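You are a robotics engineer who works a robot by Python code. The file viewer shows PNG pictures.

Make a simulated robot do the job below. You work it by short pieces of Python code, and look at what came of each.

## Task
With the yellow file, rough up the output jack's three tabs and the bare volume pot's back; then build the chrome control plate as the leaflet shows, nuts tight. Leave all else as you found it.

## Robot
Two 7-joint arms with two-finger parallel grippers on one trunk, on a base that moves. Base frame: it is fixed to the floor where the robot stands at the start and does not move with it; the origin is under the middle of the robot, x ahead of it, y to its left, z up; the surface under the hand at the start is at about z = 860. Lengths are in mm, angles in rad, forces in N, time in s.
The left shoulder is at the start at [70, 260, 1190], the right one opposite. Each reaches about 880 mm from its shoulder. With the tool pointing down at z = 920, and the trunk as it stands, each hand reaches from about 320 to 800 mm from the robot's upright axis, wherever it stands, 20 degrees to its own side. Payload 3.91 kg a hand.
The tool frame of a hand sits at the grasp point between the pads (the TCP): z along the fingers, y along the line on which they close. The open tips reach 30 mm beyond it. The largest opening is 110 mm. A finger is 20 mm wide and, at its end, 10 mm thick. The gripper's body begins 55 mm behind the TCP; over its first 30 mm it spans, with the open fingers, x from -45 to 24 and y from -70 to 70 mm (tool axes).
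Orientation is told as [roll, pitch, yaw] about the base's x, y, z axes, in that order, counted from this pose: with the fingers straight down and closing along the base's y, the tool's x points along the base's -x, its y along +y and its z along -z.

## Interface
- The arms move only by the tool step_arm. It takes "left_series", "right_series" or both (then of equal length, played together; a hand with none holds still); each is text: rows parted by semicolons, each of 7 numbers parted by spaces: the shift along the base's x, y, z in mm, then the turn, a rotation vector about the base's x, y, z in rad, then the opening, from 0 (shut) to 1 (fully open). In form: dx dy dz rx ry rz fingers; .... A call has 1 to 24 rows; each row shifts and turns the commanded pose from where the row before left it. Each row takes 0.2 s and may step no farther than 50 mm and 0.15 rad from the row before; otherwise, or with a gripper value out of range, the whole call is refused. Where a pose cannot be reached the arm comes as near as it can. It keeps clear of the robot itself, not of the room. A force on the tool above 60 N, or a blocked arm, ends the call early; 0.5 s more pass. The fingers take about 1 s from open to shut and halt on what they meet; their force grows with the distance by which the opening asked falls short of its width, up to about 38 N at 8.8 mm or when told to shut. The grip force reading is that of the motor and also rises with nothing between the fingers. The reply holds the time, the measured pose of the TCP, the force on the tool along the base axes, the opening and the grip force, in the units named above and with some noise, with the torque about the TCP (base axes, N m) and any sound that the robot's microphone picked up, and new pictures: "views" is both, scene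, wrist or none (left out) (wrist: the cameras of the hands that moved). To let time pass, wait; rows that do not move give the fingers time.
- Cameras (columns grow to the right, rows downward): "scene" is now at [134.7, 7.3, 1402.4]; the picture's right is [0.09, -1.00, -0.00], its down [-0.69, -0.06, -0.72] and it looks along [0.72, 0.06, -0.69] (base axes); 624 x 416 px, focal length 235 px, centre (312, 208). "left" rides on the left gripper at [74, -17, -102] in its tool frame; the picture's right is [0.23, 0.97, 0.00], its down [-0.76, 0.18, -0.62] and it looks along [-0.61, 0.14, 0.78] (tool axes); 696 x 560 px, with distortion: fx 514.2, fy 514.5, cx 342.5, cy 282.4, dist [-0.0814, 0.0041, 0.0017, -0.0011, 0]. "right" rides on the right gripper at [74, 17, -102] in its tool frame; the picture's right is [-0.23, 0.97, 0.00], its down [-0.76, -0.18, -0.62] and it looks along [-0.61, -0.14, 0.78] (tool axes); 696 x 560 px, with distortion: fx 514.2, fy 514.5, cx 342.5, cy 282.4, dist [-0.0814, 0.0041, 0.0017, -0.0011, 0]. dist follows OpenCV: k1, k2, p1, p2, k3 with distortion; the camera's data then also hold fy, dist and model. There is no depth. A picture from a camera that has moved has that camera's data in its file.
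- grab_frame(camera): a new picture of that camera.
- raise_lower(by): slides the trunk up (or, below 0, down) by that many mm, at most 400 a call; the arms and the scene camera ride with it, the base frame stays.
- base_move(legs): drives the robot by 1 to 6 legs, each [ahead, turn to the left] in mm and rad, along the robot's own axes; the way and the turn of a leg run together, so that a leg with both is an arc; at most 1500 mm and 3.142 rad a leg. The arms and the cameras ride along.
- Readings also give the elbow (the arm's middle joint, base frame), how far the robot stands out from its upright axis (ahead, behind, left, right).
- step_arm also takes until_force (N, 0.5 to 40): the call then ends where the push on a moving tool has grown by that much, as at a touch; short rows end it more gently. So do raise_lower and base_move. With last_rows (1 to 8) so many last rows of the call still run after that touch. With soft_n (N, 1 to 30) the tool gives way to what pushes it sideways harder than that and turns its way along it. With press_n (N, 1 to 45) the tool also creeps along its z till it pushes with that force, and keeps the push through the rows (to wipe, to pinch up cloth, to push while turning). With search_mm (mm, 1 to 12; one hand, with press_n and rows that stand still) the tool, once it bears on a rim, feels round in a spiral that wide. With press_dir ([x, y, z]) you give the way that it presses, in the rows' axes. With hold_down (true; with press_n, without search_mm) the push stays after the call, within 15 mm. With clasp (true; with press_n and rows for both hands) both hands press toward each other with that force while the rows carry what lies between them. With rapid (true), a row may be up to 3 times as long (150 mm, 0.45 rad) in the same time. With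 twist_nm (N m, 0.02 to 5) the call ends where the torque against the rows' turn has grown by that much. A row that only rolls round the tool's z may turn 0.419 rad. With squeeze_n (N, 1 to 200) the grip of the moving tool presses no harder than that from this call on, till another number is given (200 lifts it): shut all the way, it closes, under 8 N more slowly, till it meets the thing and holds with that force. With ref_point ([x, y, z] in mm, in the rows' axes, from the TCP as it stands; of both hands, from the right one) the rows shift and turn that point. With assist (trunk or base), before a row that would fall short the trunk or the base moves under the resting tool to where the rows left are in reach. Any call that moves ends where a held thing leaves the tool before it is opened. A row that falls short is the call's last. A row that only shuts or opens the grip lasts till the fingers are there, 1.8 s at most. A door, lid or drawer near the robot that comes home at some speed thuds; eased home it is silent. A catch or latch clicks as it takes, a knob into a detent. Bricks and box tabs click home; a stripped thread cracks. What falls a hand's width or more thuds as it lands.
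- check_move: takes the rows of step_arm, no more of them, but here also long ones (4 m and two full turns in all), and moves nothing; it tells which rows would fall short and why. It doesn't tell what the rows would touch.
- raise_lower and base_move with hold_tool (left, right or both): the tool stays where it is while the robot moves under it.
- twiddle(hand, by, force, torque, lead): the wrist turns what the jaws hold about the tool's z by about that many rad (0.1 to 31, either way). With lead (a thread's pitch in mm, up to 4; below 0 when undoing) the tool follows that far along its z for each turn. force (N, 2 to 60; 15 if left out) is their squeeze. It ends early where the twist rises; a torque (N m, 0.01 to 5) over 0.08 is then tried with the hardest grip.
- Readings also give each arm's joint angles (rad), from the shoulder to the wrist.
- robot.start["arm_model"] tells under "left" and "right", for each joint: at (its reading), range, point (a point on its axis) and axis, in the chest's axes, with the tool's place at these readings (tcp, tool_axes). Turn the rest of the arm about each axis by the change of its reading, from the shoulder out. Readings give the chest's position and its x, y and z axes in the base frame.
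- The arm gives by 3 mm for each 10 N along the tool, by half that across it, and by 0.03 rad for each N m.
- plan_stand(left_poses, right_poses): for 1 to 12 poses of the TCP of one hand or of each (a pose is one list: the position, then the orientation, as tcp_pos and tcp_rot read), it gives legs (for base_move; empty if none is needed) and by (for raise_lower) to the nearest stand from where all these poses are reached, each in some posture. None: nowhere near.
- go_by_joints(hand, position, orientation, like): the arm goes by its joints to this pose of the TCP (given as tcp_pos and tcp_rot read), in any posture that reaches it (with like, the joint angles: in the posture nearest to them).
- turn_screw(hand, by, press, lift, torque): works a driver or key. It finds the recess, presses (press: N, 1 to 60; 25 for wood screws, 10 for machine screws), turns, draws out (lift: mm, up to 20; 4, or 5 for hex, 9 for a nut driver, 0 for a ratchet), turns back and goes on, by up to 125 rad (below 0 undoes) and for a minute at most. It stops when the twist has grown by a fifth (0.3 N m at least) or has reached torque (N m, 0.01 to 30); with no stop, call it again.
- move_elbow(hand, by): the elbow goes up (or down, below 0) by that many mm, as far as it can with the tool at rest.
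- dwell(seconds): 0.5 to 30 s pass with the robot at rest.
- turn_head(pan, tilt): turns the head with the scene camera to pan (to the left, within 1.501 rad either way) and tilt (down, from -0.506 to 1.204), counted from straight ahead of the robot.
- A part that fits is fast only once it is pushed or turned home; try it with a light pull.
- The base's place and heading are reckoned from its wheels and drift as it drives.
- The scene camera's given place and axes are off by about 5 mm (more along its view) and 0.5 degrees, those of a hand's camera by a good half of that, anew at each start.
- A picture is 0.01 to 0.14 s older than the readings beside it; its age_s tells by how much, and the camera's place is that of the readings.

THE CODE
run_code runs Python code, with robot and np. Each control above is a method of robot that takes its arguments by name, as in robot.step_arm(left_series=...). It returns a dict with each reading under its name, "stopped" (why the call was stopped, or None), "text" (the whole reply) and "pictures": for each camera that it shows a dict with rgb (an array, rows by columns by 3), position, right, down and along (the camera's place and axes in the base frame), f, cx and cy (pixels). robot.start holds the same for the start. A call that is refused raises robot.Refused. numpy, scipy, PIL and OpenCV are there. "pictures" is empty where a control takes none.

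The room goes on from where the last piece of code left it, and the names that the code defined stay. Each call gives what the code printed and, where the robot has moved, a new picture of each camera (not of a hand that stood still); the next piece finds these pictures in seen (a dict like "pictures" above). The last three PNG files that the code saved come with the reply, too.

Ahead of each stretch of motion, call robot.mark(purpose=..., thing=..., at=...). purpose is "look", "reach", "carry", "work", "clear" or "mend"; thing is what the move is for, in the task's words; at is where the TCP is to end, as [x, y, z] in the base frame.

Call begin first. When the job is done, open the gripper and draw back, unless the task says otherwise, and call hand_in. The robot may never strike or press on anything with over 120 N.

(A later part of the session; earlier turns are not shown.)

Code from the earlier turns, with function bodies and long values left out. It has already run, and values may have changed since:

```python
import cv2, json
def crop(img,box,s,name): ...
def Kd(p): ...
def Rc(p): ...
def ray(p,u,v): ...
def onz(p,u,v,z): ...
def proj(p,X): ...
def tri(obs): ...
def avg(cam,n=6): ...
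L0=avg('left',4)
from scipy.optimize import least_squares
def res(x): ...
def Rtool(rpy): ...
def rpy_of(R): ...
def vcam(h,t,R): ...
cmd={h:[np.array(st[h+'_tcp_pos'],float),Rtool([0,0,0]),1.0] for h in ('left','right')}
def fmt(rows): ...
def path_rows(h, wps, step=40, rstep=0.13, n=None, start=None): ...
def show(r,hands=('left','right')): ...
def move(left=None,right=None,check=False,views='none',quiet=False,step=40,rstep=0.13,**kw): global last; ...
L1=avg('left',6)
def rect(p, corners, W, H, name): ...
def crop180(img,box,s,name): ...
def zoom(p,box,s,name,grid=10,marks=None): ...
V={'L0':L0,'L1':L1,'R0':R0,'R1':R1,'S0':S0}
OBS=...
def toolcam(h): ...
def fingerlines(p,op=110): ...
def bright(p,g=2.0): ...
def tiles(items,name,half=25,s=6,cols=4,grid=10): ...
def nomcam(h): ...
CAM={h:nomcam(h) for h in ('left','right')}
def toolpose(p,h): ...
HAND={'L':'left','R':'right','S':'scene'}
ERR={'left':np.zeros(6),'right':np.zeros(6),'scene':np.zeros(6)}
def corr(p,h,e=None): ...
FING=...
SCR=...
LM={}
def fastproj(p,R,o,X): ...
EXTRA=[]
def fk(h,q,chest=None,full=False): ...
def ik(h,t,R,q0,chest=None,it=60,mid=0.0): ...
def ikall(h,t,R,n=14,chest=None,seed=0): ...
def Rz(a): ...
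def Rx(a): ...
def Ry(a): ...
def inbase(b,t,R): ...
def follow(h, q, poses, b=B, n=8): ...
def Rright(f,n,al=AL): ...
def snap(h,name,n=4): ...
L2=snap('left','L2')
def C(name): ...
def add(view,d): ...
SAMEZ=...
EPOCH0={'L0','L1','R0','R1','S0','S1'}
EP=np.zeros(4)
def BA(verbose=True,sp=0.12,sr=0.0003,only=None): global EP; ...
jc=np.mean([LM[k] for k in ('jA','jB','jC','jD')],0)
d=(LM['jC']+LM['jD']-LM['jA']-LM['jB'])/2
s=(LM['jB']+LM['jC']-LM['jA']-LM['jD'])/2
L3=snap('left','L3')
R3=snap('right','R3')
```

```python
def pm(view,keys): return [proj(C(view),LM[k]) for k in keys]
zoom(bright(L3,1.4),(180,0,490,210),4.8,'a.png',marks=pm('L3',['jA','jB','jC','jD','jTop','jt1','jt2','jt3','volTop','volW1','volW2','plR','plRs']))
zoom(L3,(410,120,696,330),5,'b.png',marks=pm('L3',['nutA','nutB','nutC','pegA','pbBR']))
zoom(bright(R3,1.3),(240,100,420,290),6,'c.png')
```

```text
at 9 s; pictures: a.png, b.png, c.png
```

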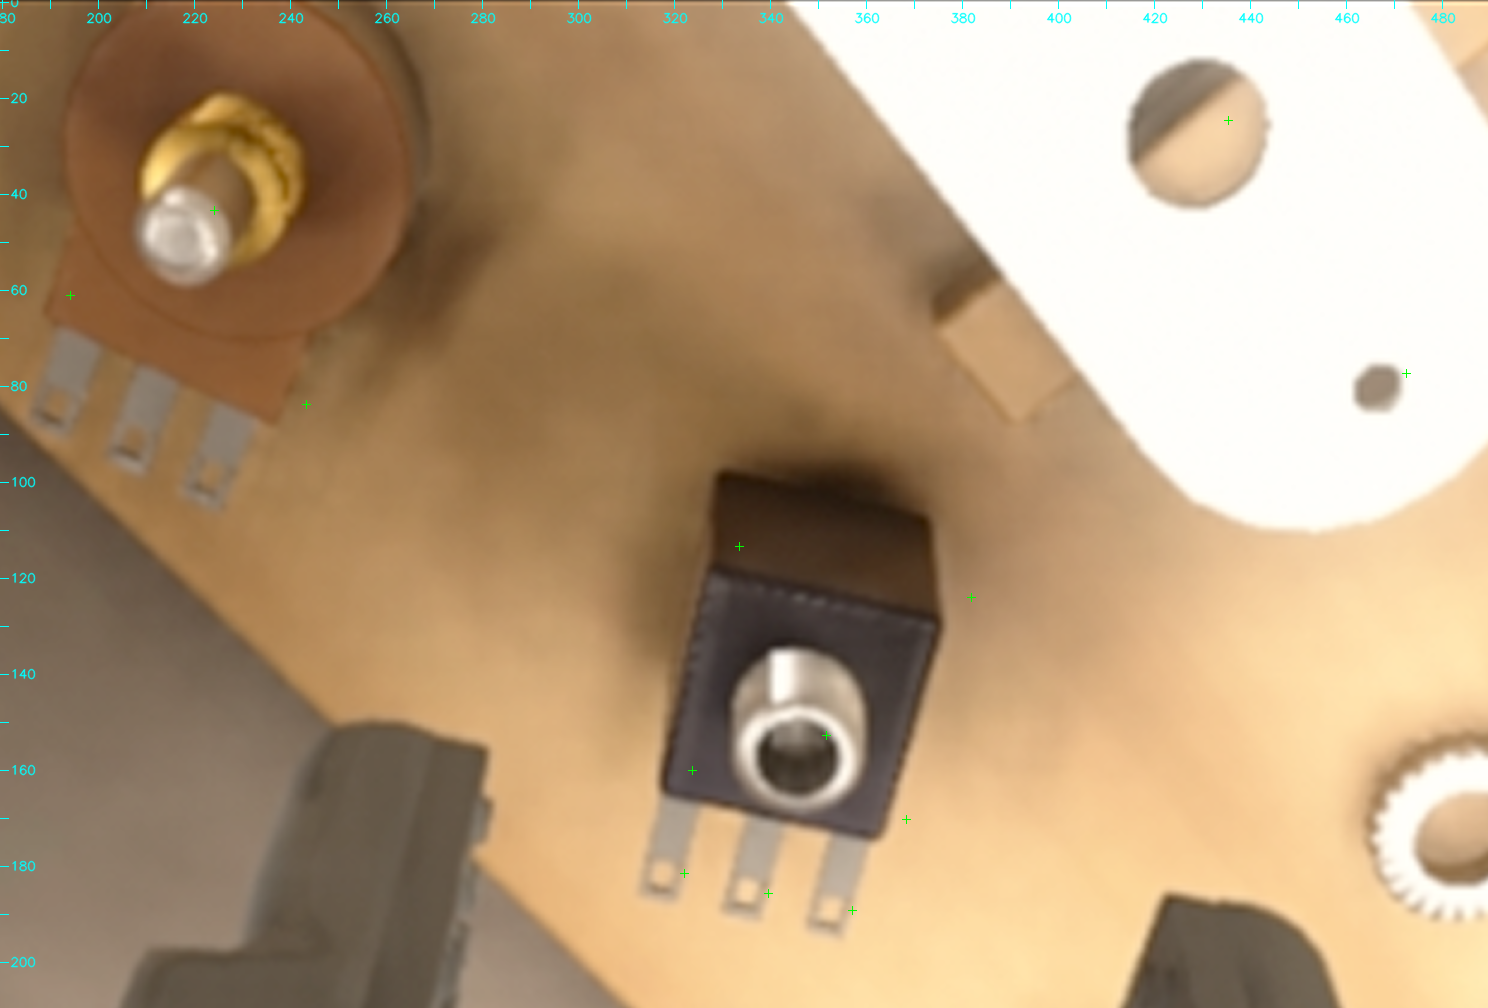

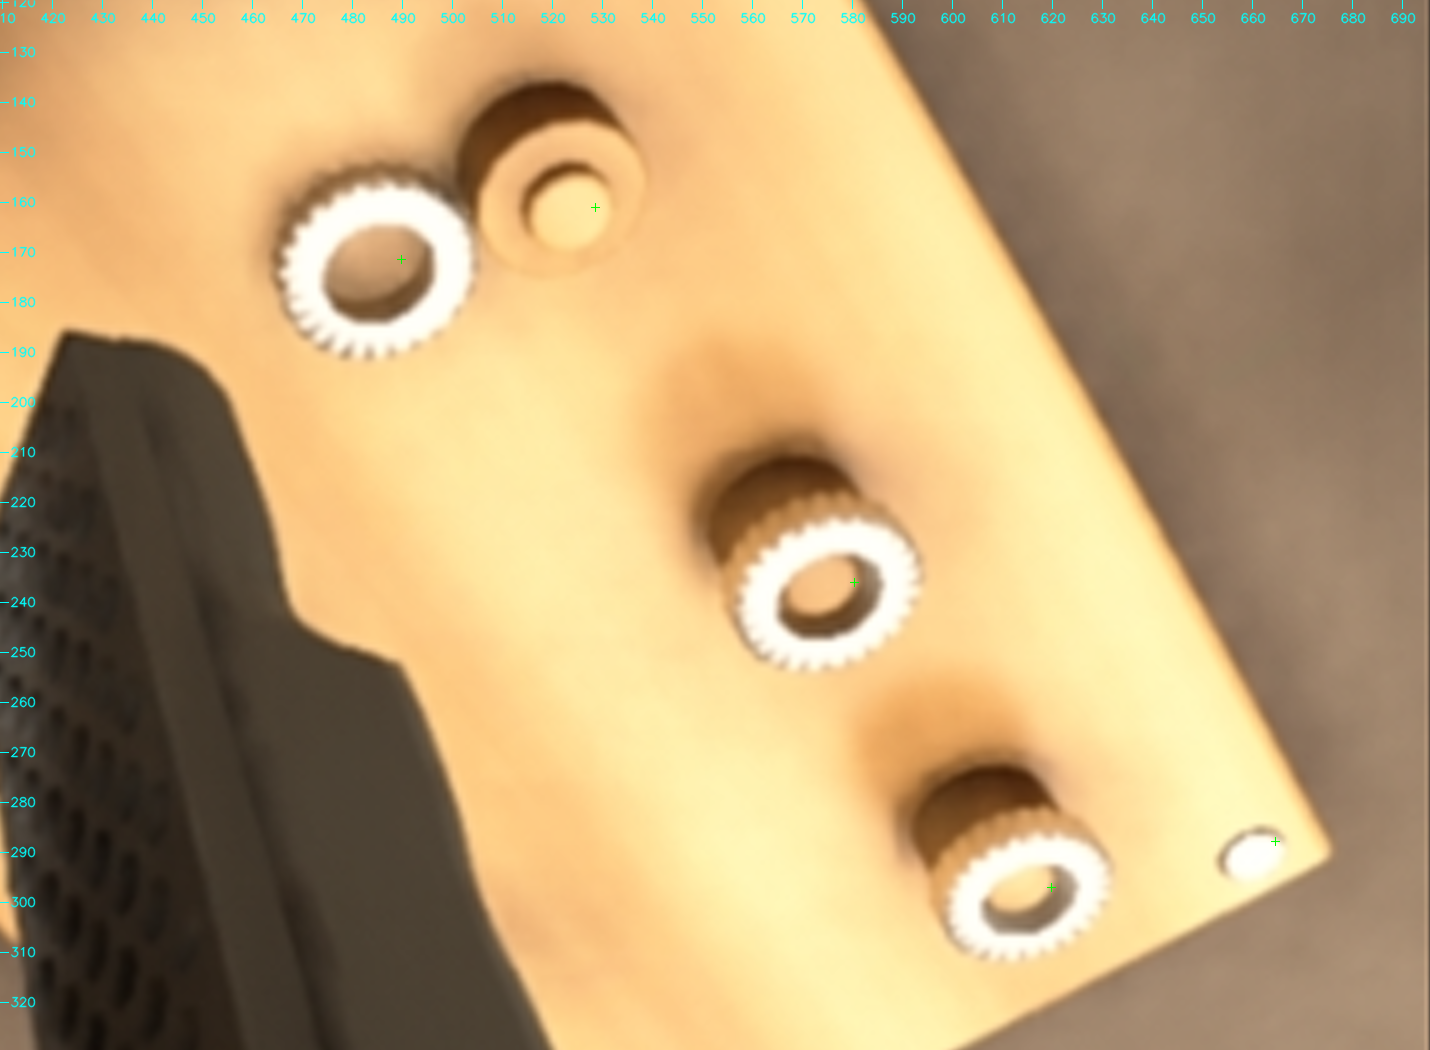

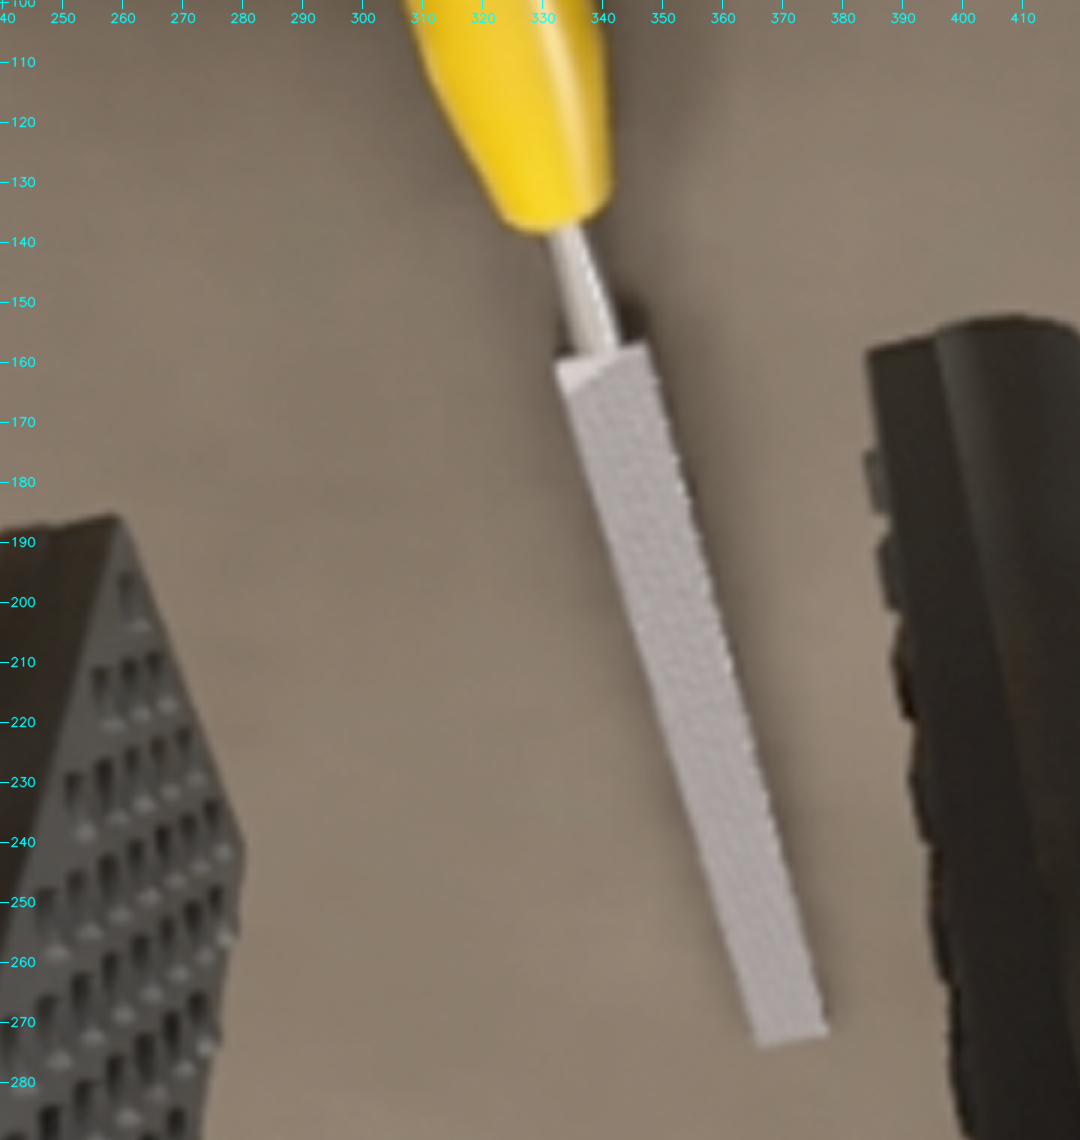

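```python
add('L3',dict(jC=(327.3,117.6),jD=(375.8,128.2),jA=(362.9,174.5),jB=(317.3,164.2),jTop=(345.5,157.3),jt3=(316.5,186.5),jt2=(333.8,190.4),jt1=(351.2,194.2),volTop=(217.5,49.0),volW2=(188.3,65.2),volW1=(236.7,88.3),plR=(429.2,27.3),plRs=(466.4,80.4),
  nutA=(485.2,174.0),pegA=(523.1,162.0),nutB=(575.3,238.6),nutC=(615.0,299.3),pbBR=(660.2,290.5)))
add('R3',dict(fT1=(365.9,274.5),fT2=(377.8,272.2),fH1=(331.9,159.7),fH2=(347.2,156.6)))
add('R0',dict(fT1=(340.0,207.7),fT2=(345.5,203.3),fH1=(274.0,140.8),fH2=(280.2,135.3)))
tiles([(R3,(659,229)),(bright(L3),(20,142)),(bright(L3),(281,155)),(bright(L3),(422,186)),(bright(L3),(404,240))],'a.png',half=20,s=9,cols=3,grid=5)
FING+=[('right',1,-1,33.0,259.5,185.2),('right',-1,-1,33.0,280.8,242.0),('right',1,1,33.0,383.8,158.3),('left',1,-1,39.5,281.0,155.3),('left',1,1,39.5,422.3,185.5)]
add('R3',dict(jigBR=(659,229)))
BA()
```

```text
fing left 1 -1 110.1 [0.2 1.3]
fing left -1 -1 110.1 [-0.1  0.8]
fing left 1 1 110.1 [-1.2  0.6]
fing left -1 1 110.1 [-1.2  1.3]
fing right 1 1 110.1 [-1.3  0.1]
fing right -1 1 110.1 [-1.4 -0.6]
fing right 1 -1 110.1 [-0.1 -0.4]
fing right -1 -1 110.1 [0.3 0.7]
fing right 1 -1 33.0 [ 2. -1.]
fing right -1 -1 33.0 [ 1.7 -0.3]
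fing right 1 1 33.0 [-3.  -0.1]
fing left 1 -1 39.5 [1.6 0.8]
fing left 1 1 39.5 [-2.2 -0.1]
pbFL [646.88  49.94 870.77] L0(-0.0 0.1) L1(0.0 -0.1)
pbBL [742.07  47.22 870.76] L0(0.1 -0.3) L1(-0.1 0.4)
volTop [668.57 -37.19 902.22] L0(-0.0 0.4) L1(-0.2 -0.0) L2(-0.1 -0.7) L3(0.1 -0.3)
toneTop [671.38  21.37 902.16] L0(-0.6 -0.1) L1(0.5 0.2)
plMid [719.94 -34.69 880.74] L0(0.3 -0.3) L1(0.1 0.1) L2(-0.3 0.0)
volW1 [656.7  -51.02 883.18] L0(0.1 0.3) L1(-0.1 0.1) L2(0.3 -0.5) L3(0.4 0.0)
volW2 [650.68 -34.22 883.98] L0(0.2 -0.1) L1(0.1 0.1) L3(0.1 0.2)
toneW1 [654.11  20.42 882.34] L0(-0.1 0.1) L1(0.0 -0.1)
toneW2 [661.77  36.41 882.6 ] L0(0.0 -0.0) L1(-0.0 0.0)
jigBR [ 561.15 -205.8   870.62] L1(0.1 -0.5) R0(0.0 -0.3) R3(-0.3 0.6)
hole [ 529.16 -179.49  886.37] L1(-0.1 -0.1) R0(0.1 0.2)
sqBR [ 540.37 -135.17  886.38] L1(-0.0 -0.2) R0(0.1 0.3)
sqBL [ 540.77 -116.22  886.4 ] L1(0.2 -0.2) R0(-0.2 0.3)
pbBR [ 734.6  -257.49  870.77] L2(-0.1 0.5) L3(-0.3 -0.0) R0(0.1 -0.0) R1(-0.1 -0.2)
nutC [ 715.08 -234.05  882.94] L2(-0.2 0.2) L3(0.1 0.1) R0(0.5 0.2) R1(0.1 -0.5)
nutB [ 716.28 -189.13  882.97] L2(-0.2 0.2) L3(-0.0 -0.1) R0(0.3 -0.1) R1(-0.1 -0.3)
pbFR [ 638.86 -255.28  870.77] L2(-0.0 0.0) R0(0.1 -0.0)
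nutA [ 702.33 -142.09  874.75] L1(0.1 0.2) L2(-0.3 0.2) L3(-0.3 -0.1)
pegA [ 717.19 -144.26  880.85] L1(0.4 -0.3) L2(0.0 0.1) L3(0.1 0.2)
plR [718.93 -80.52 880.7 ] L1(0.4 0.1) L2(-0.1 0.3) L3(-0.1 0.2)
plRs [ 718.2  -103.37  880.72] L1(0.2 0.1) L2(-0.2 0.1) L3(-0.1 0.0)
jA [ 670.41 -102.36  892.28] L1(-0.5 -0.2) L2(0.1 0.1) L3(-0.1 -0.1)
jB [660.88 -88.33 892.28] L1(-0.4 -0.1) L2(0.6 -0.3) L3(0.4 -0.0)
jC [675.47 -77.9  892.28] L1(0.1 -0.0) L2(0.0 -0.1) L3(0.1 0.0)
jD [685.42 -91.95 892.27] L2(0.1 -0.0) L3(0.0 0.0)
jTop [672.92 -90.15 900.76] L1(-0.2 0.2) L2(0.0 -0.3) L3(0.1 -0.1)
jt1 [ 660.9  -106.73  889.75] L1(-0.3 0.0) L2(0.1 -0.2) L3(0.1 -0.2)
jt2 [ 656.98 -101.14  889.72] L1(-0.5 0.3) L2(0.4 -0.3) L3(0.1 -0.1)
jt3 [653.26 -95.41 889.75] L1(-0.4 0.1) L2(0.0 -0.2) L3(-0.0 -0.3)
plL [720.9   10.86 880.72] L1(0.0 0.0)
plLs [721.39  33.49 880.72] L1(0.0 0.0)
jigBL [566.83  -0.2  870.62] L1(0.0 0.0)
fT1 [ 625.41 -326.33  862.2 ] R0(-0.0 0.1) R3(0.0 -0.0)
fT2 [ 622.32 -321.21  862.58] R0(0.0 -0.1) R3(-0.0 0.0)
fH1 [ 560.23 -358.59  864.87] R0(-0.0 0.1) R3(0.0 -0.0)
fH2 [ 557.45 -353.2   865.05] R0(-0.1 0.3) R3(0.1 -0.1)
w,zt 9.68 28.53 ep [ 0.695  0.042  0.183 -0.002]
view dev {'L0': [0.01, 0.03, 0.04], 'L1': [-0.09, -0.02, -0.14], 'L2': [0.04, -0.22, -0.51], 'L3': [0.31, -0.14, 0.06], 'R0': [0.09, 0.13, 0.02], 'R1': [-0.0, -0.11, -0.06], 'R3': [-0.02, 0.07, 0.04]}
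left [-0.194  1.887  0.884] [ 0.019 -0.183  0.049] sd [0.167 0.377 0.42 ] [0.082 0.056 0.045]
right [3.026 0.922 6.709] [0.178 0.268 0.187] sd [0.191 0.352 0.409] [0.082 0.066 0.052]
cost 80.67513581201791 n 177
at 9 s; pictures: a.png
```

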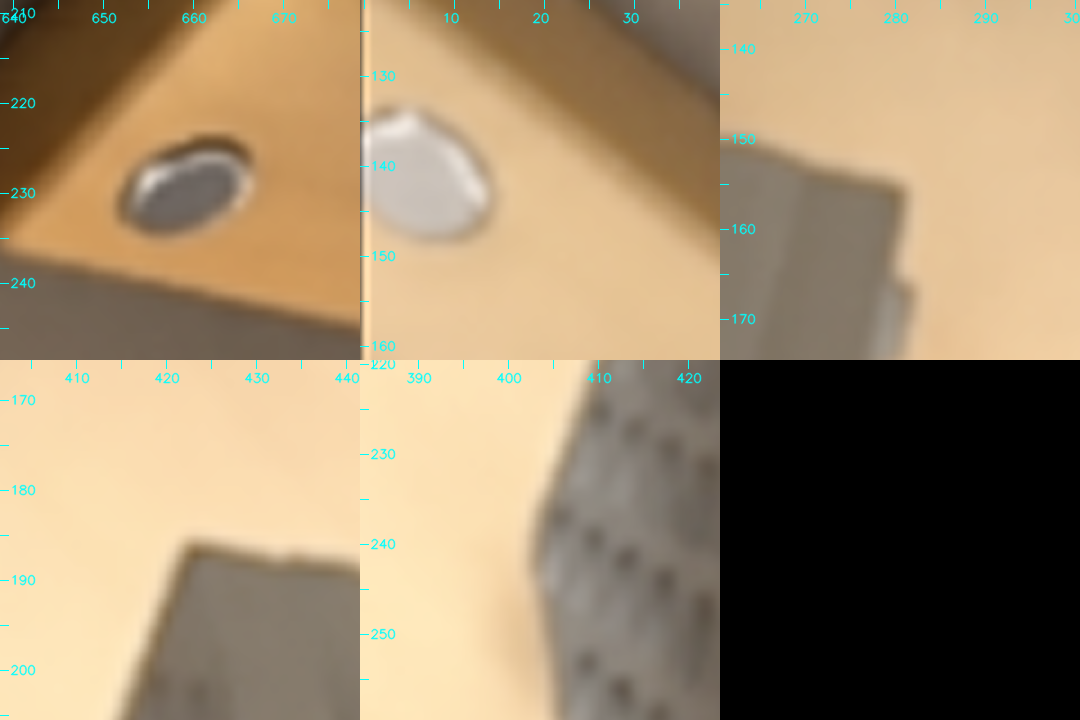

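```python
add('L3',dict(jigBL=(6.0,141.0))); add('R3',dict(jigBR=(659.0,229.8)))
FING+=[('left',-1,1,39.5,402.3,240.5)]
FP=np.array([9.7,29.5,0.6])
def BA(verbose=True,sp=0.25,sr=0.0007,only=None):
    global EP,FP,DV
    names=list(OBS); views=sorted({v for o in OBS.values() for v in o})
    X0=[]
    for k in names:
        o=OBS[k]
        if k in LM: X0.append(LM[k])
        elif len(o)>1: X0.append(tri([(corr(V[n],HAND[n[0]]),*uv) for n,uv in o.items()])[0])
        else:
            (n,uv),=o.items(); X0.append(onz(corr(V[n],HAND[n[0]]),*uv,875))
    RV={v:Rc(V[v]) for v in views}
    idx={v:[i for i,k in enumerate(names) if v in OBS[k]] for v in views}; UV={v:np.array([OBS[names[i]][v] for i in idx[v]],float) for v in views}
    x0=np.r_[ERR['left'],ERR['right'],ERR['scene'],FP,23.7,24.7,-64,23.9,44.9,-64,EP,np.ravel(X0),np.zeros(6*len(views))]
    N=31
    def res(x,rep=False):
        E={'left':x[:6],'right':x[6:12],'scene':x[12:18]}; w,zt,bo=x[18:21]; sc=x[21:27].reshape(2,3); ep=x[27:31]; XX=x[N:N+3*len(names)].reshape(-1,3); X=dict(zip(names,XX))
        dv=dict(zip(views,x[N+3*len(names):].reshape(-1,6)))
        out=[ep/np.array([3,3,0.3,0.005])]
        for h in E:
            k=2 if h=='scene' else 1
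            out+= [E[h][:3]/np.array([2.5,2.5,4.5])/k,E[h][3:]/0.005/k]
        out+=[[(w-10)/0.5,(zt-30)/1.0,(bo-0.6)/0.5],(sc-np.array([[22,30,-62],[22,55,-62]])).ravel()/20]
        tc={h:(CAM[h][1]@cv2.Rodrigues(E[h][3:])[0],CAM[h][0]+CAM[h][1]@E[h][:3]) for h in CAM}
        for h,sx,sy,op,u,v in FING:
            e=fastproj(L0,*tc[h],np.array([sx*w,sy*(op/2+bo),zt]))[0]-[u,v]; out.append(e/0.5)
            if rep and only is None: print('fing',h,sx,sy,op,np.round(e,1))
        for h,i,sy,u,v in SCR:
            e=fastproj(L0,*tc[h],sc[i]*[1,sy,1])[0]-[u,v]; out.append(e/0.5)
        es={k:[] for k in names}; Re=cv2.Rodrigues(np.array([0,0,ep[3]]))[0]; c0=np.array([600,-100,0.])
        for v in views:
            e=E[HAND[v[0]]]+dv[v]; Rv,ov=RV[v]@cv2.Rodrigues(e[3:])[0],np.array(V[v]['position'])+RV[v]@e[:3]
            if v in EPOCH0: Rv,ov=Re@Rv,Re@(ov-c0)+c0+ep[:3]
            out+=[dv[v][:3]/sp,dv[v][3:]/sr]
            er=fastproj(V[v],Rv,ov,XX[idx[v]])-UV[v]; out.append(er/0.4)
            if rep:
                for i,e_ in zip(idx[v],er): es[names[i]].append('%s(%.1f %.1f)'%(v,*e_))
        out.append((XX[:,2]-880)/50)
        if rep:
            for k in names:
                if only is None or any(v in OBS[k] for v in only): print(k,np.round(X[k],2),*es[k])
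        for g in SAMEZ:
            z=np.array([X[k][2] for k in g if k in X]); out.append((z-z.mean())/0.1)
        for f in EXTRA: out.append(np.atleast_1d(f(X)))
        if rep: print('w,zt,bo',x[18:21],'ep',ep); print('view dev',{v:np.round(dv[v][:3],2).tolist() for v in views})
        return np.concatenate([np.ravel(o) for o in out])
    r=least_squares(res,x0,loss='soft_l1',f_scale=2.0,x_scale='jac',max_nfev=30)
    x=r.x; ERR['left'],ERR['right'],ERR['scene']=x[:6].copy(),x[6:12].copy(),x[12:18].copy(); EP=x[27:31].copy(); FP=x[18:21].copy()
    LM.update(zip(names,x[N:N+3*len(names)].reshape(-1,3))); DV=dict(zip(views,x[N+3*len(names):].reshape(-1,6)))
    if verbose: res(x,True)
    sd=np.sqrt(np.diag(np.linalg.inv(r.jac.T@r.jac)))
    for i,h in enumerate(('left','right')): print(h,ERR[h][:3],np.degrees(ERR[h][3:]),'sd',sd[6*i:6*i+3],np.degrees(sd[6*i+3:6*i+6]))
    print('cost',r.cost,'n',len(r.fun)-len(x))
BA()
```

```text
fing left 1 -1 110.1 [-0.1  0.8]
fing left -1 -1 110.1 [-0.4  0.1]
fing left 1 1 110.1 [-0.3  0.3]
fing left -1 1 110.1 [-0.4  0.7]
fing right 1 1 110.1 [-0.1  0.2]
fing right -1 1 110.1 [-0.3 -0.6]
fing right 1 -1 110.1 [-0.1 -0.2]
fing right -1 -1 110.1 [0.3 0.5]
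fing right 1 -1 33.0 [ 0.  -0.4]
fing right -1 -1 33.0 [-0.1 -0. ]
fing right 1 1 33.0 [-0.3 -0.4]
fing left 1 -1 39.5 [-0.2 -0. ]
fing left 1 1 39.5 [ 0.3 -0. ]
fing left -1 1 39.5 [ 0.4 -0.3]
pbFL [646.39  50.83 870.71] L0(-0.0 -0.1) L1(0.0 0.1)
pbBL [742.15  48.36 870.71] L0(0.2 -0.3) L1(-0.2 0.2)
volTop [668.62 -36.64 901.76] L0(0.0 0.5) L1(-0.2 -0.0) L2(-0.3 -0.3) L3(-0.2 -0.2)
toneTop [671.24  22.2  901.72] L0(-0.4 0.0) L1(0.3 0.1)
plMid [720.16 -34.02 880.53] L0(0.1 -0.2) L1(0.1 0.1) L2(-0.1 0.1)
volW1 [656.69 -50.56 882.65] L0(0.0 0.2) L1(-0.1 0.1) L2(0.2 -0.4) L3(0.2 -0.1)
volW2 [650.66 -33.74 883.35] L0(0.2 -0.1) L1(0.0 0.2) L3(0.1 0.1)
toneW1 [653.79  21.23 882.1 ] L0(-0.0 0.0) L1(0.0 -0.0)
toneW2 [661.39  37.29 882.48] L0(0.1 -0.1) L1(-0.0 0.1)
jigBR [ 560.89 -205.93  870.68] L1(-0.1 -0.0) R0(0.1 -0.0) R3(0.0 0.1)
hole [ 528.57 -179.59  886.14] L1(-0.0 0.0) R0(0.0 -0.0)
sqBR [ 539.72 -135.22  886.13] L1(-0.1 -0.0) R0(0.1 0.1)
sqBL [ 540.09 -116.24  886.15] L1(0.1 -0.1) R0(-0.1 0.1)
pbBR [ 734.92 -257.7   870.71] L2(-0.0 0.3) L3(-0.3 -0.1) R0(-0.1 0.0) R1(-0.0 0.2)
nutC [ 715.34 -234.22  882.76] L2(-0.1 0.1) L3(-0.0 -0.0) R0(0.2 0.2) R1(0.0 -0.2)
nutB [ 716.52 -189.12  882.77] L2(-0.1 0.1) L3(-0.1 -0.0) R0(0.1 0.1) R1(-0.0 -0.0)
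pbFR [ 638.85 -255.43  870.71] L2(0.0 -0.0) R0(-0.0 0.1)
nutA [ 702.54 -141.93  874.56] L1(0.1 0.1) L2(-0.2 0.2) L3(-0.2 -0.0)
pegA [ 717.45 -144.07  880.68] L1(0.4 -0.5) L2(0.1 0.1) L3(0.3 0.3)
plR [719.16 -80.09 880.51] L1(0.3 -0.0) L2(-0.0 0.2) L3(-0.0 0.2)
plRs [ 718.45 -103.02  880.53] L1(0.2 -0.0) L2(-0.1 0.0) L3(0.0 0.0)
jA [ 670.46 -102.1   891.86] L1(-0.3 -0.3) L2(0.1 0.2) L3(-0.2 -0.1)
jB [660.88 -88.02 891.84] L1(-0.3 -0.2) L2(0.6 -0.1) L3(0.4 0.0)
jC [675.55 -77.52 891.85] L1(0.2 -0.1) L2(-0.1 0.1) L3(0.0 0.1)
jD [685.54 -91.61 891.84] L2(0.0 0.1) L3(-0.0 0.0)
jTop [672.98 -89.82 900.33] L1(0.0 0.1) L2(-0.0 -0.1) L3(0.0 -0.0)
jt1 [ 660.91 -106.51  889.32] L1(-0.1 -0.0) L2(0.0 -0.1) L3(0.1 -0.2)
jt2 [ 656.97 -100.9   889.28] L1(-0.4 0.2) L2(0.3 -0.2) L3(0.1 -0.0)
jt3 [653.23 -95.15 889.31] L1(-0.3 0.1) L2(-0.0 -0.1) L3(-0.1 -0.2)
plL [721.11  11.85 880.52] L1(-0.0 0.0)
plLs [721.56  34.62 880.52] L1(0.0 0.0)
jigBL [565.82   0.29 870.72] L1(0.2 -0.1) L3(0.2 -0.0)
fT1 [ 625.56 -326.64  862.05] R0(-0.0 0.1) R3(0.0 -0.0)
fT2 [ 622.44 -321.49  862.43] R0(0.0 -0.1) R3(-0.0 0.0)
fH1 [ 560.09 -358.92  864.57] R0(0.1 -0.2) R3(-0.1 0.1)
fH2 [ 557.27 -353.51  864.78] R0(-0.0 0.1) R3(0.0 -0.0)
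w,zt,bo [ 9.772 29.722  0.876] ep [0.19  0.62  0.165 0.   ]
view dev {'L0': [0.1, 0.01, 0.1], 'L1': [-0.21, -0.05, -0.21], 'L2': [0.12, -0.11, -0.51], 'L3': [0.27, -0.3, 0.49], 'R0': [0.11, 0.17, -0.01], 'R1': [-0.0, -0.05, -0.03], 'R3': [-0.03, 0.17, 0.01]}
left [-0.464  0.939 -0.151] [-0.233 -0.131  0.041] sd [0.154 0.438 0.523] [0.094 0.056 0.047]
right [3.485 0.048 5.769] [0.018 0.076 0.127] sd [0.176 0.419 0.515] [0.096 0.066 0.049]
cost 32.52769034875949 n 181
at 9 s; pictures: none, as the robot has not moved
```

```python
OFF={'left':np.zeros(3),'right':np.zeros(3)}
def setoff(view):
    h=HAND[view[0]]; p=V[view]
    X=np.mean([LM[k] for k in OBS if view in OBS[k]],0)
    # shift that the view deviation causes near the landmarks
    R=Rc(p); d=DV[view]; OFF[h]=R@d[:3]+np.cross(R@d[3:],X-np.array(p['position']))
    print('OFF',h,OFF[h])
def sync(h,p=None):
    p=p or robot.grab_frame(camera=h)['pictures'][h]
    t,R=toolpose(p,h); cmd[h][0]=t+OFF[h]; cmd[h][1]=R; return cmd[h][0],R
def CC(p,h):
    q=corr(p,h); q['position']=q['position']+OFF[h]; return q
def TC(h):
    p=dict(L0); M=CAM[h][1]; p['position']=CAM[h][0]; p['right'],p['down'],p['along']=M.T; return corr(p,h)
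setoff('L3');setoff('R3'); sync('left',L3); sync('right',R3)
jc=np.mean([LM[k] for k in ('jA','jB','jC','jD')],0); d=(LM['jC']+LM['jD']-LM['jA']-LM['jB'])/2; s=(LM['jB']+LM['jC']-LM['jA']-LM['jD'])/2
jyaw=(np.arctan2(d[1],d[0])+np.arctan2(s[1],s[0])-np.pi/2)/2; print(jc,jyaw,np.linalg.norm(d),np.linalg.norm(s))
RLj=Rtool([0,0,jyaw-np.pi]); tLj=np.r_[jc[:2],908]+RLj[:,0]*1.5
heel=(LM['fH1']+LM['fH2'])/2; ftip=(LM['fT1']+LM['fT2'])/2; fh=np.arctan2(*(ftip-heel)[[1,0]]); fd=np.array([np.cos(fh),np.sin(fh),0])
RRf=Rtool([0,-0.1,fh]); g=heel-fd*34; g[2]=861.8; tRf=g-30*RRf[:,2]
print(tLj,tRf,fh)
robot.mark(purpose='reach',thing='output jack (left hand) and yellow file (right hand)',at=tLj.tolist())
r=move(left=[(tLj+[0,0,8],RLj,0.26,5)],right=[(tRf+[0,0,8],RRf,0.21,5)])
L4=snap('left','L4');R4=snap('right','R4')
print(sync('left',L4)[0]-tLj,sync('right',R4)[0]-tRf)
```

```text
OFF left [ 0.222 -0.213 -0.596]
OFF right [ 0.172 -0.001  0.165]
[673.108 -89.812 891.85 ] 0.6110862465895743 18.205698214361075 17.149948486302964
[674.336 -88.952 908.   ] [ 525.488 -372.556  891.65 ] 0.4573984930003942
t 11.3 stopped: None
  left pos [674.3, -89.7, 914.7] rot [0.003, -0.003, -2.533] F [0.5, -0.6, 0.1] T [-0.01, -0.04, 0.0] open 28.2 gf 0.0 q [1.916, -0.058, -2.251, 1.48, -0.89, 0.401, 0.798]
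  right pos [526.5, -371.8, 899.8] rot [0.0, -0.1, 0.463] F [-0.2, -0.1, -0.2] T [0.02, 0.03, -0.02] open 22.6 gf 0.0 q [1.892, 0.705, -2.173, 2.126, -1.037, -0.052, 2.257]
  * left joints allow a turn about the tool's z of [4.014, -2.443]
  * right joints allow a turn about the tool's z of [0.698, -5.236]
L4 tool [675.175 -89.851 916.614] [ 0.005 -0.003 -2.532]
R4 tool [ 525.929 -371.72   899.368] [-0.    -0.1    0.461]
[ 1.062 -1.112  8.018] [0.612 0.835 7.883]
at 11 s; pictures: scene, right, left
```

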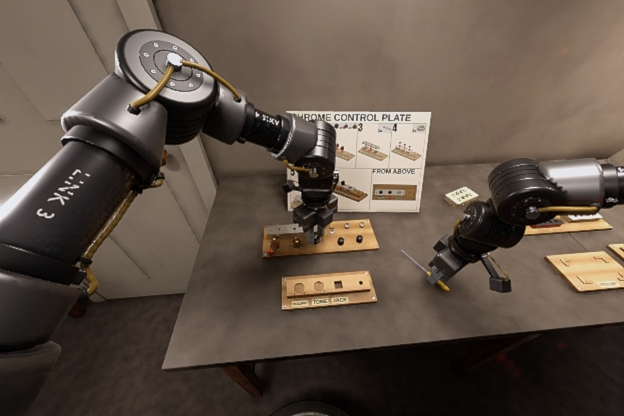

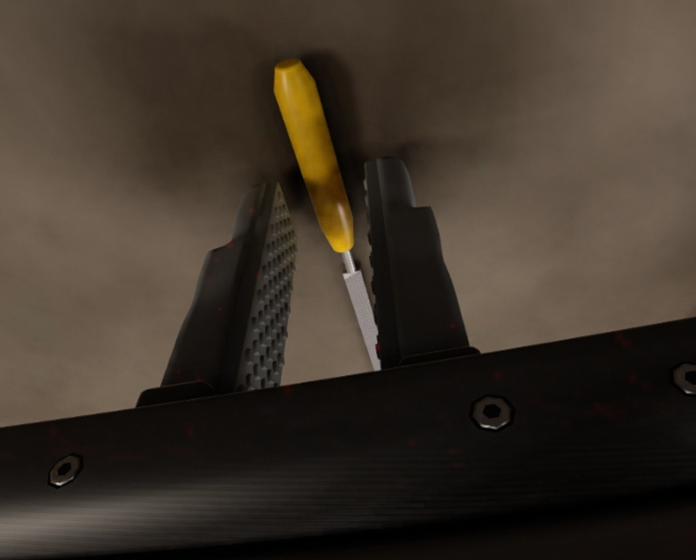

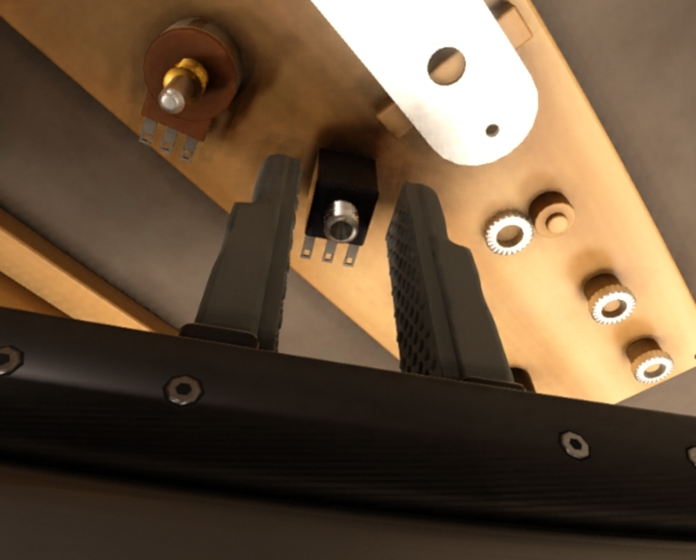

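```python
pl=CC(L4,'left');pr=CC(R4,'right')
zoom(bright(L4,1.5),(260,130,440,290),7,'a.png',marks=[proj(pl,LM[k]) for k in ['jA','jB','jC','jD','jTop','jt1','jt2','jt3']])
ax=lambda s: heel+fd*s+np.array([0,0,-1-0.034*s])
zoom(bright(R4,1.6),(230,40,430,300),4.5,'b.png',marks=[proj(pr,LM[k]) for k in ['fH1','fH2']]+[proj(pr,ax(s)) for s in (-12,-24,-34,-44,-73)])
```

```text
at 11 s; pictures: a.png, b.png
```

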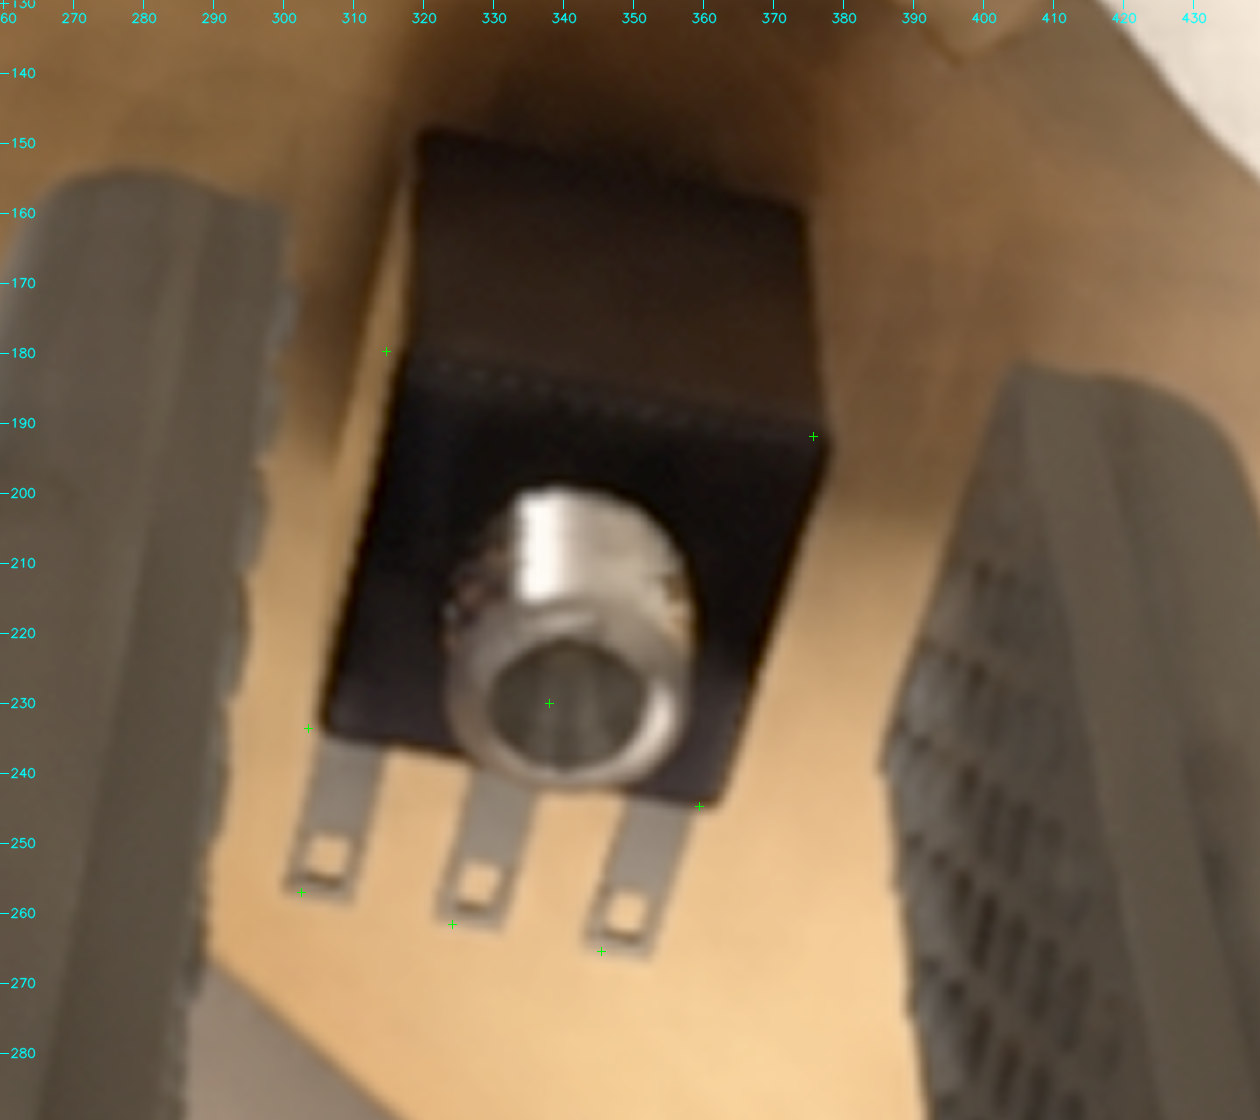

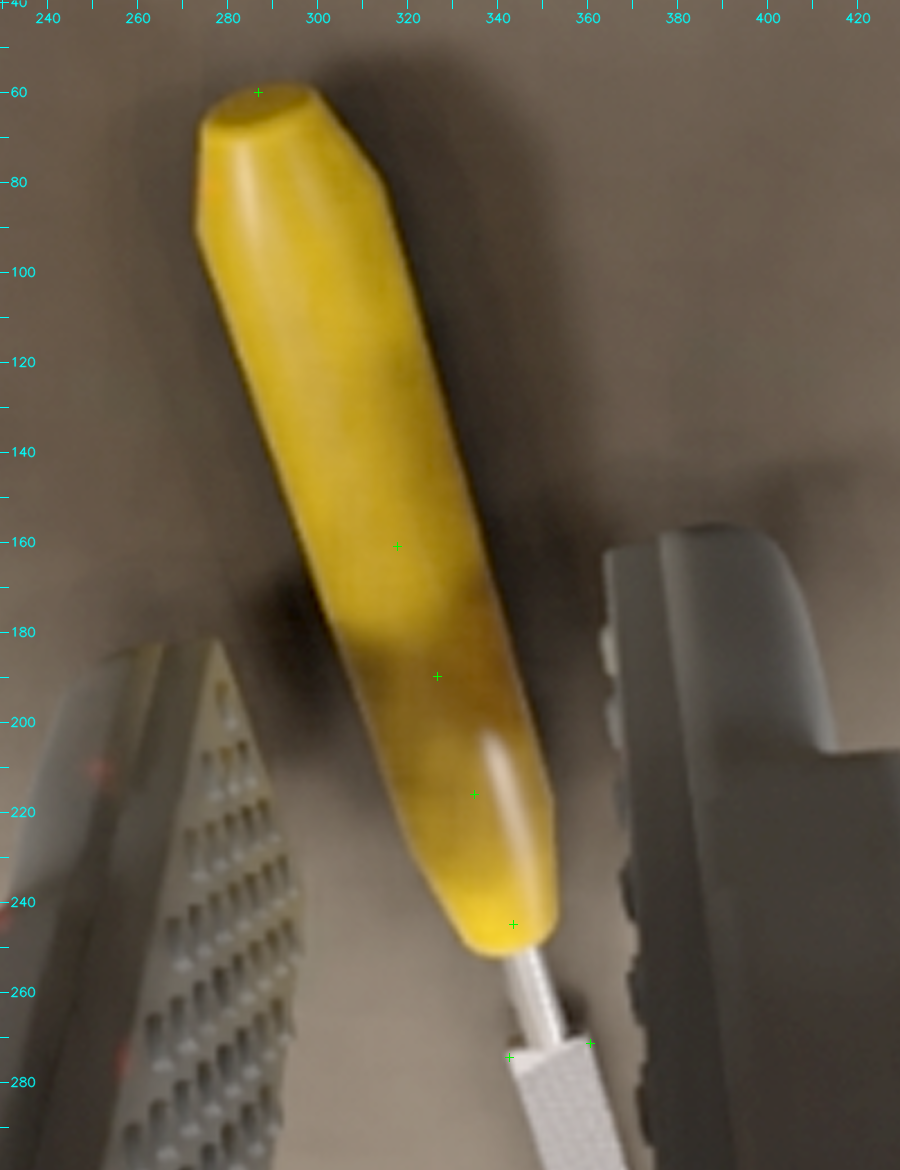

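```python
OFF['left']+=np.array([-0.4,0.57,0]); sync('left',L4)
r=move(left=[(tLj,RLj,0.24,2)],right=[(tRf,RRf,0.19,2)],until_force=6)
if not r['stopped']:
    r=move(left=[(None,None,0)],right=[(None,None,0)])
L5=snap('left','L5');R5=snap('right','R5')
print(sync('left',L5)[0]-tLj,sync('right',R5)[0]-tRf)
```

```text
t 12.6 stopped: None
  left pos [672.4, -90.1, 908.2] rot [-0.001, 0.005, -2.53] F [0.1, 0.6, -0.4] T [0.02, 0.01, 0.0] open 26.0 gf 0.0 q [1.902, -0.066, -2.257, 1.477, -0.894, 0.386, 0.803]
  right pos [524.4, -372.1, 891.3] rot [0.003, -0.1, 0.457] F [-0.4, -0.3, 0.4] T [-0.01, -0.02, 0.0] open 20.4 gf 0.0 q [1.871, 0.709, -2.176, 2.117, -1.03, -0.07, 2.248]
  * left joints allow a turn about the tool's z of [4.014, -2.443]
  * right joints allow a turn about the tool's z of [0.698, -5.236]
t 13.4 stopped: None
  left pos [672.4, -90.3, 908.0] rot [-0.001, 0.005, -2.53] F [-0.2, -0.5, 0.0] T [0.03, -0.03, 0.01] open 16.8 gf 37.5 q [1.901, -0.066, -2.257, 1.475, -0.894, 0.387, 0.803]
  right pos [525.3, -372.3, 892.0] rot [0.003, -0.1, 0.457] F [-0.3, 0.4, 0.1] T [0.0, -0.04, -0.02] open 8.9 gf 37.9 q [1.873, 0.707, -2.176, 2.119, -1.031, -0.068, 2.251]
  * left_mean force [0.23, 0.17, 0.31]
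  * right_mean force [0.15, 0.05, -0.06]
  * left joints allow a turn about the tool's z of [4.014, -2.443]
  * right joints allow a turn about the tool's z of [0.698, -5.236]
L5 tool [674.105 -90.003 907.738] [ 0.001  0.006 -2.528]
R5 tool [ 526.534 -371.175  892.772] [ 0.003 -0.099  0.458]
[-0.409 -0.694 -0.858] [1.217 1.379 1.286]
at 13 s; pictures: scene, right, left
```

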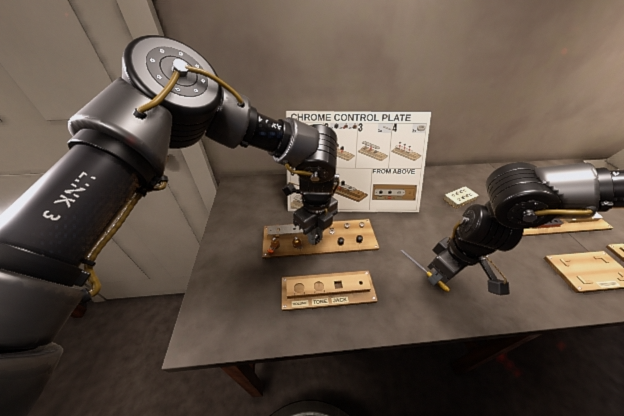

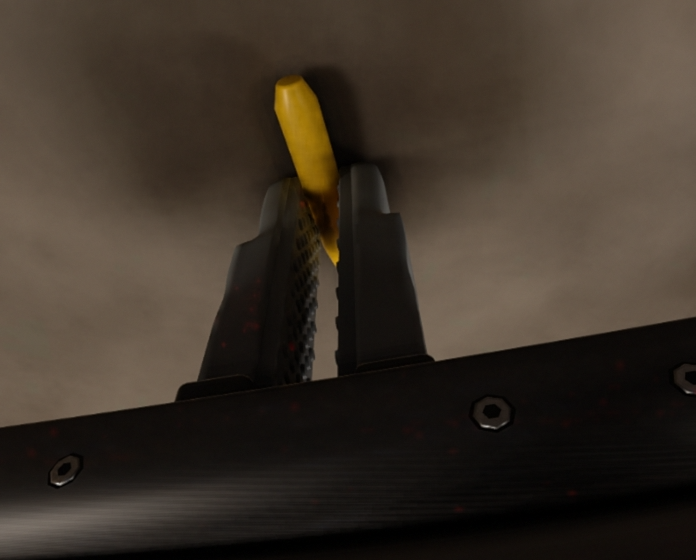

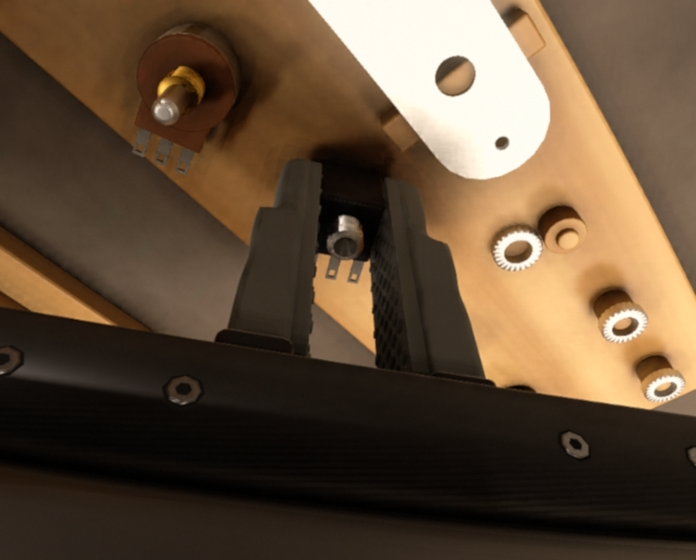

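```python
def CV(view):
    p=V[view];h=HAND[view[0]]; q=corr(p,h,ERR[h]+DV.get(view,np.zeros(6)))
    if view in EPOCH0:
        Re=Rz(EP[3]);c0=np.array([600,-100,0.]); q['position']=Re@(q['position']-c0)+c0+EP[:3]
        for k in ('right','down','along'): q[k]=Re@q[k]
    return q
def ortho(p,c,half,res=0.1,e1=(0,-1,0),e2=(-1,0,0),half2=None):
    half2=half2 or half
    a=np.arange(-half,half+1e-6,res);b=np.arange(-half2,half2+1e-6,res); uu,vv=np.meshgrid(a,b)
    X=np.array(c,float)+uu[...,None]*np.array(e1,float)+vv[...,None]*np.array(e2,float)
    q=fastproj(p,Rc(p),np.array(p['position']),X.reshape(-1,3)).reshape(*uu.shape,2).astype(np.float32)
    return cv2.remap(p['rgb'],q[...,0],q[...,1],cv2.INTER_CUBIC)
RAD=dict(plR=6.5,plRs=3,plMid=6.5,plL=6.5,plLs=3,nutA=6,nutB=6,nutC=6,pegA=3.5,volTop=3,toneTop=3,pbBR=4,pbFR=4,pbFL=4,pbBL=4,jigBR=4,jigBL=4,hole=7,sqBR=3,sqBL=3)
def match(p,k,ref,s=2.5):
    g=lambda im: cv2.GaussianBlur(cv2.cvtColor(im,cv2.COLOR_RGB2GRAY).astype(np.float32),(0,0),1.5)
    r=RAD.get(k,4); T=g(ortho(CV(ref),LM[k],r)); I=g(ortho(p,LM[k],r+s))
    m=cv2.matchTemplate(I,T,cv2.TM_CCOEFF_NORMED); j,i=np.unravel_index(m.argmax(),m.shape)
    du=(i-(m.shape[1]-1)/2)*0.1; dv=(j-(m.shape[0]-1)/2)*0.1
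    return np.array([-dv,-du,0]),m.max()
def solve_t(p,obs):
    # camera shift that best explains the observations (rotation kept, weakly free)
    R=Rc(p);o=np.array(p['position']);X=np.array([LM[k] for k in obs]);U=np.array(list(obs.values()));c=X.mean(0)
    def res(x):
        Q=cv2.Rodrigues(x[3:])[0]
        return np.r_[(fastproj(p,Q@R,Q@(o-c)+c+x[:3],X)-U).ravel()/0.4,x[:3]/1.0,x[3:]/0.0015]
    r=least_squares(res,np.zeros(6),loss='soft_l1'); return r.x,np.round(r.fun[:-6].reshape(-1,2)*0.4,1)
for vn in ('L4','L5'):
    p=C(vn);obs={}
    for k in ('plR','plRs','volTop','nutA','pegA','nutB','nutC'):
        d,sc=match(p,k,'L3'); print(vn,k,d,round(sc,2))
        if sc>0.75: obs[k]=proj(p,LM[k]+d)[0]
    x,e=solve_t(p,obs); print(x,e.tolist(),'true tool',toolpose(V[vn],'left')[0]+x[:3])
zoom(bright(L5,1.8),(260,130,440,300),6,'a.png',marks=[proj(CC(L5,'left'),LM[k]) for k in ['jA','jB','jC','jD','jTop','jt1','jt2','jt3']])
zoom(bright(R5,1.6),(230,40,430,300),4.5,'b.png',marks=[proj(CC(R5,'right'),ax(s)) for s in (-12,-24,-34,-44,-73)])
```

```text
L4 plR [ 0.4 -0.3  0. ] 0.97
L4 plRs [ 0.4 -0.5  0. ] 0.99
L4 volTop [-0. -0.  0.] 0.91
L4 nutA [ 0.4 -0.8  0. ] 0.98
L4 pegA [ 0.5 -0.8  0. ] 0.98
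L4 nutB [ 0.4 -1.2  0. ] 0.98
L4 nutC [ 0.4 -1.7  0. ] 0.97
[-0.485 -0.025 -1.037  0.001  0.    -0.   ] [[0.2, -0.0], [0.1, -0.1], [-0.0, 0.0], [-0.2, 0.1], [-0.2, 0.2], [0.1, -0.0], [-0.0, -0.2]] true tool [674.691 -89.876 915.577]
L5 plR [-0.  -0.6  0. ] 0.96
L5 plRs [-0.  -0.6  0. ] 0.99
L5 volTop [-0.2 -0.4  0. ] 0.88
L5 nutA [-0.  -0.7  0. ] 0.98
L5 pegA [-0.  -0.7  0. ] 0.98
L5 nutB [-0.  -0.9  0. ] 0.97
L5 nutC [-0.  -1.2  0. ] 0.96
[-0.022  0.395 -0.42   0.     0.    -0.   ] [[-0.1, -0.2], [0.0, 0.0], [0.1, 0.0], [-0.1, 0.1], [0.1, 0.1], [0.0, 0.0], [-0.1, -0.1]] true tool [674.083 -89.608 907.317]
at 13 s; pictures: a.png, b.png
```

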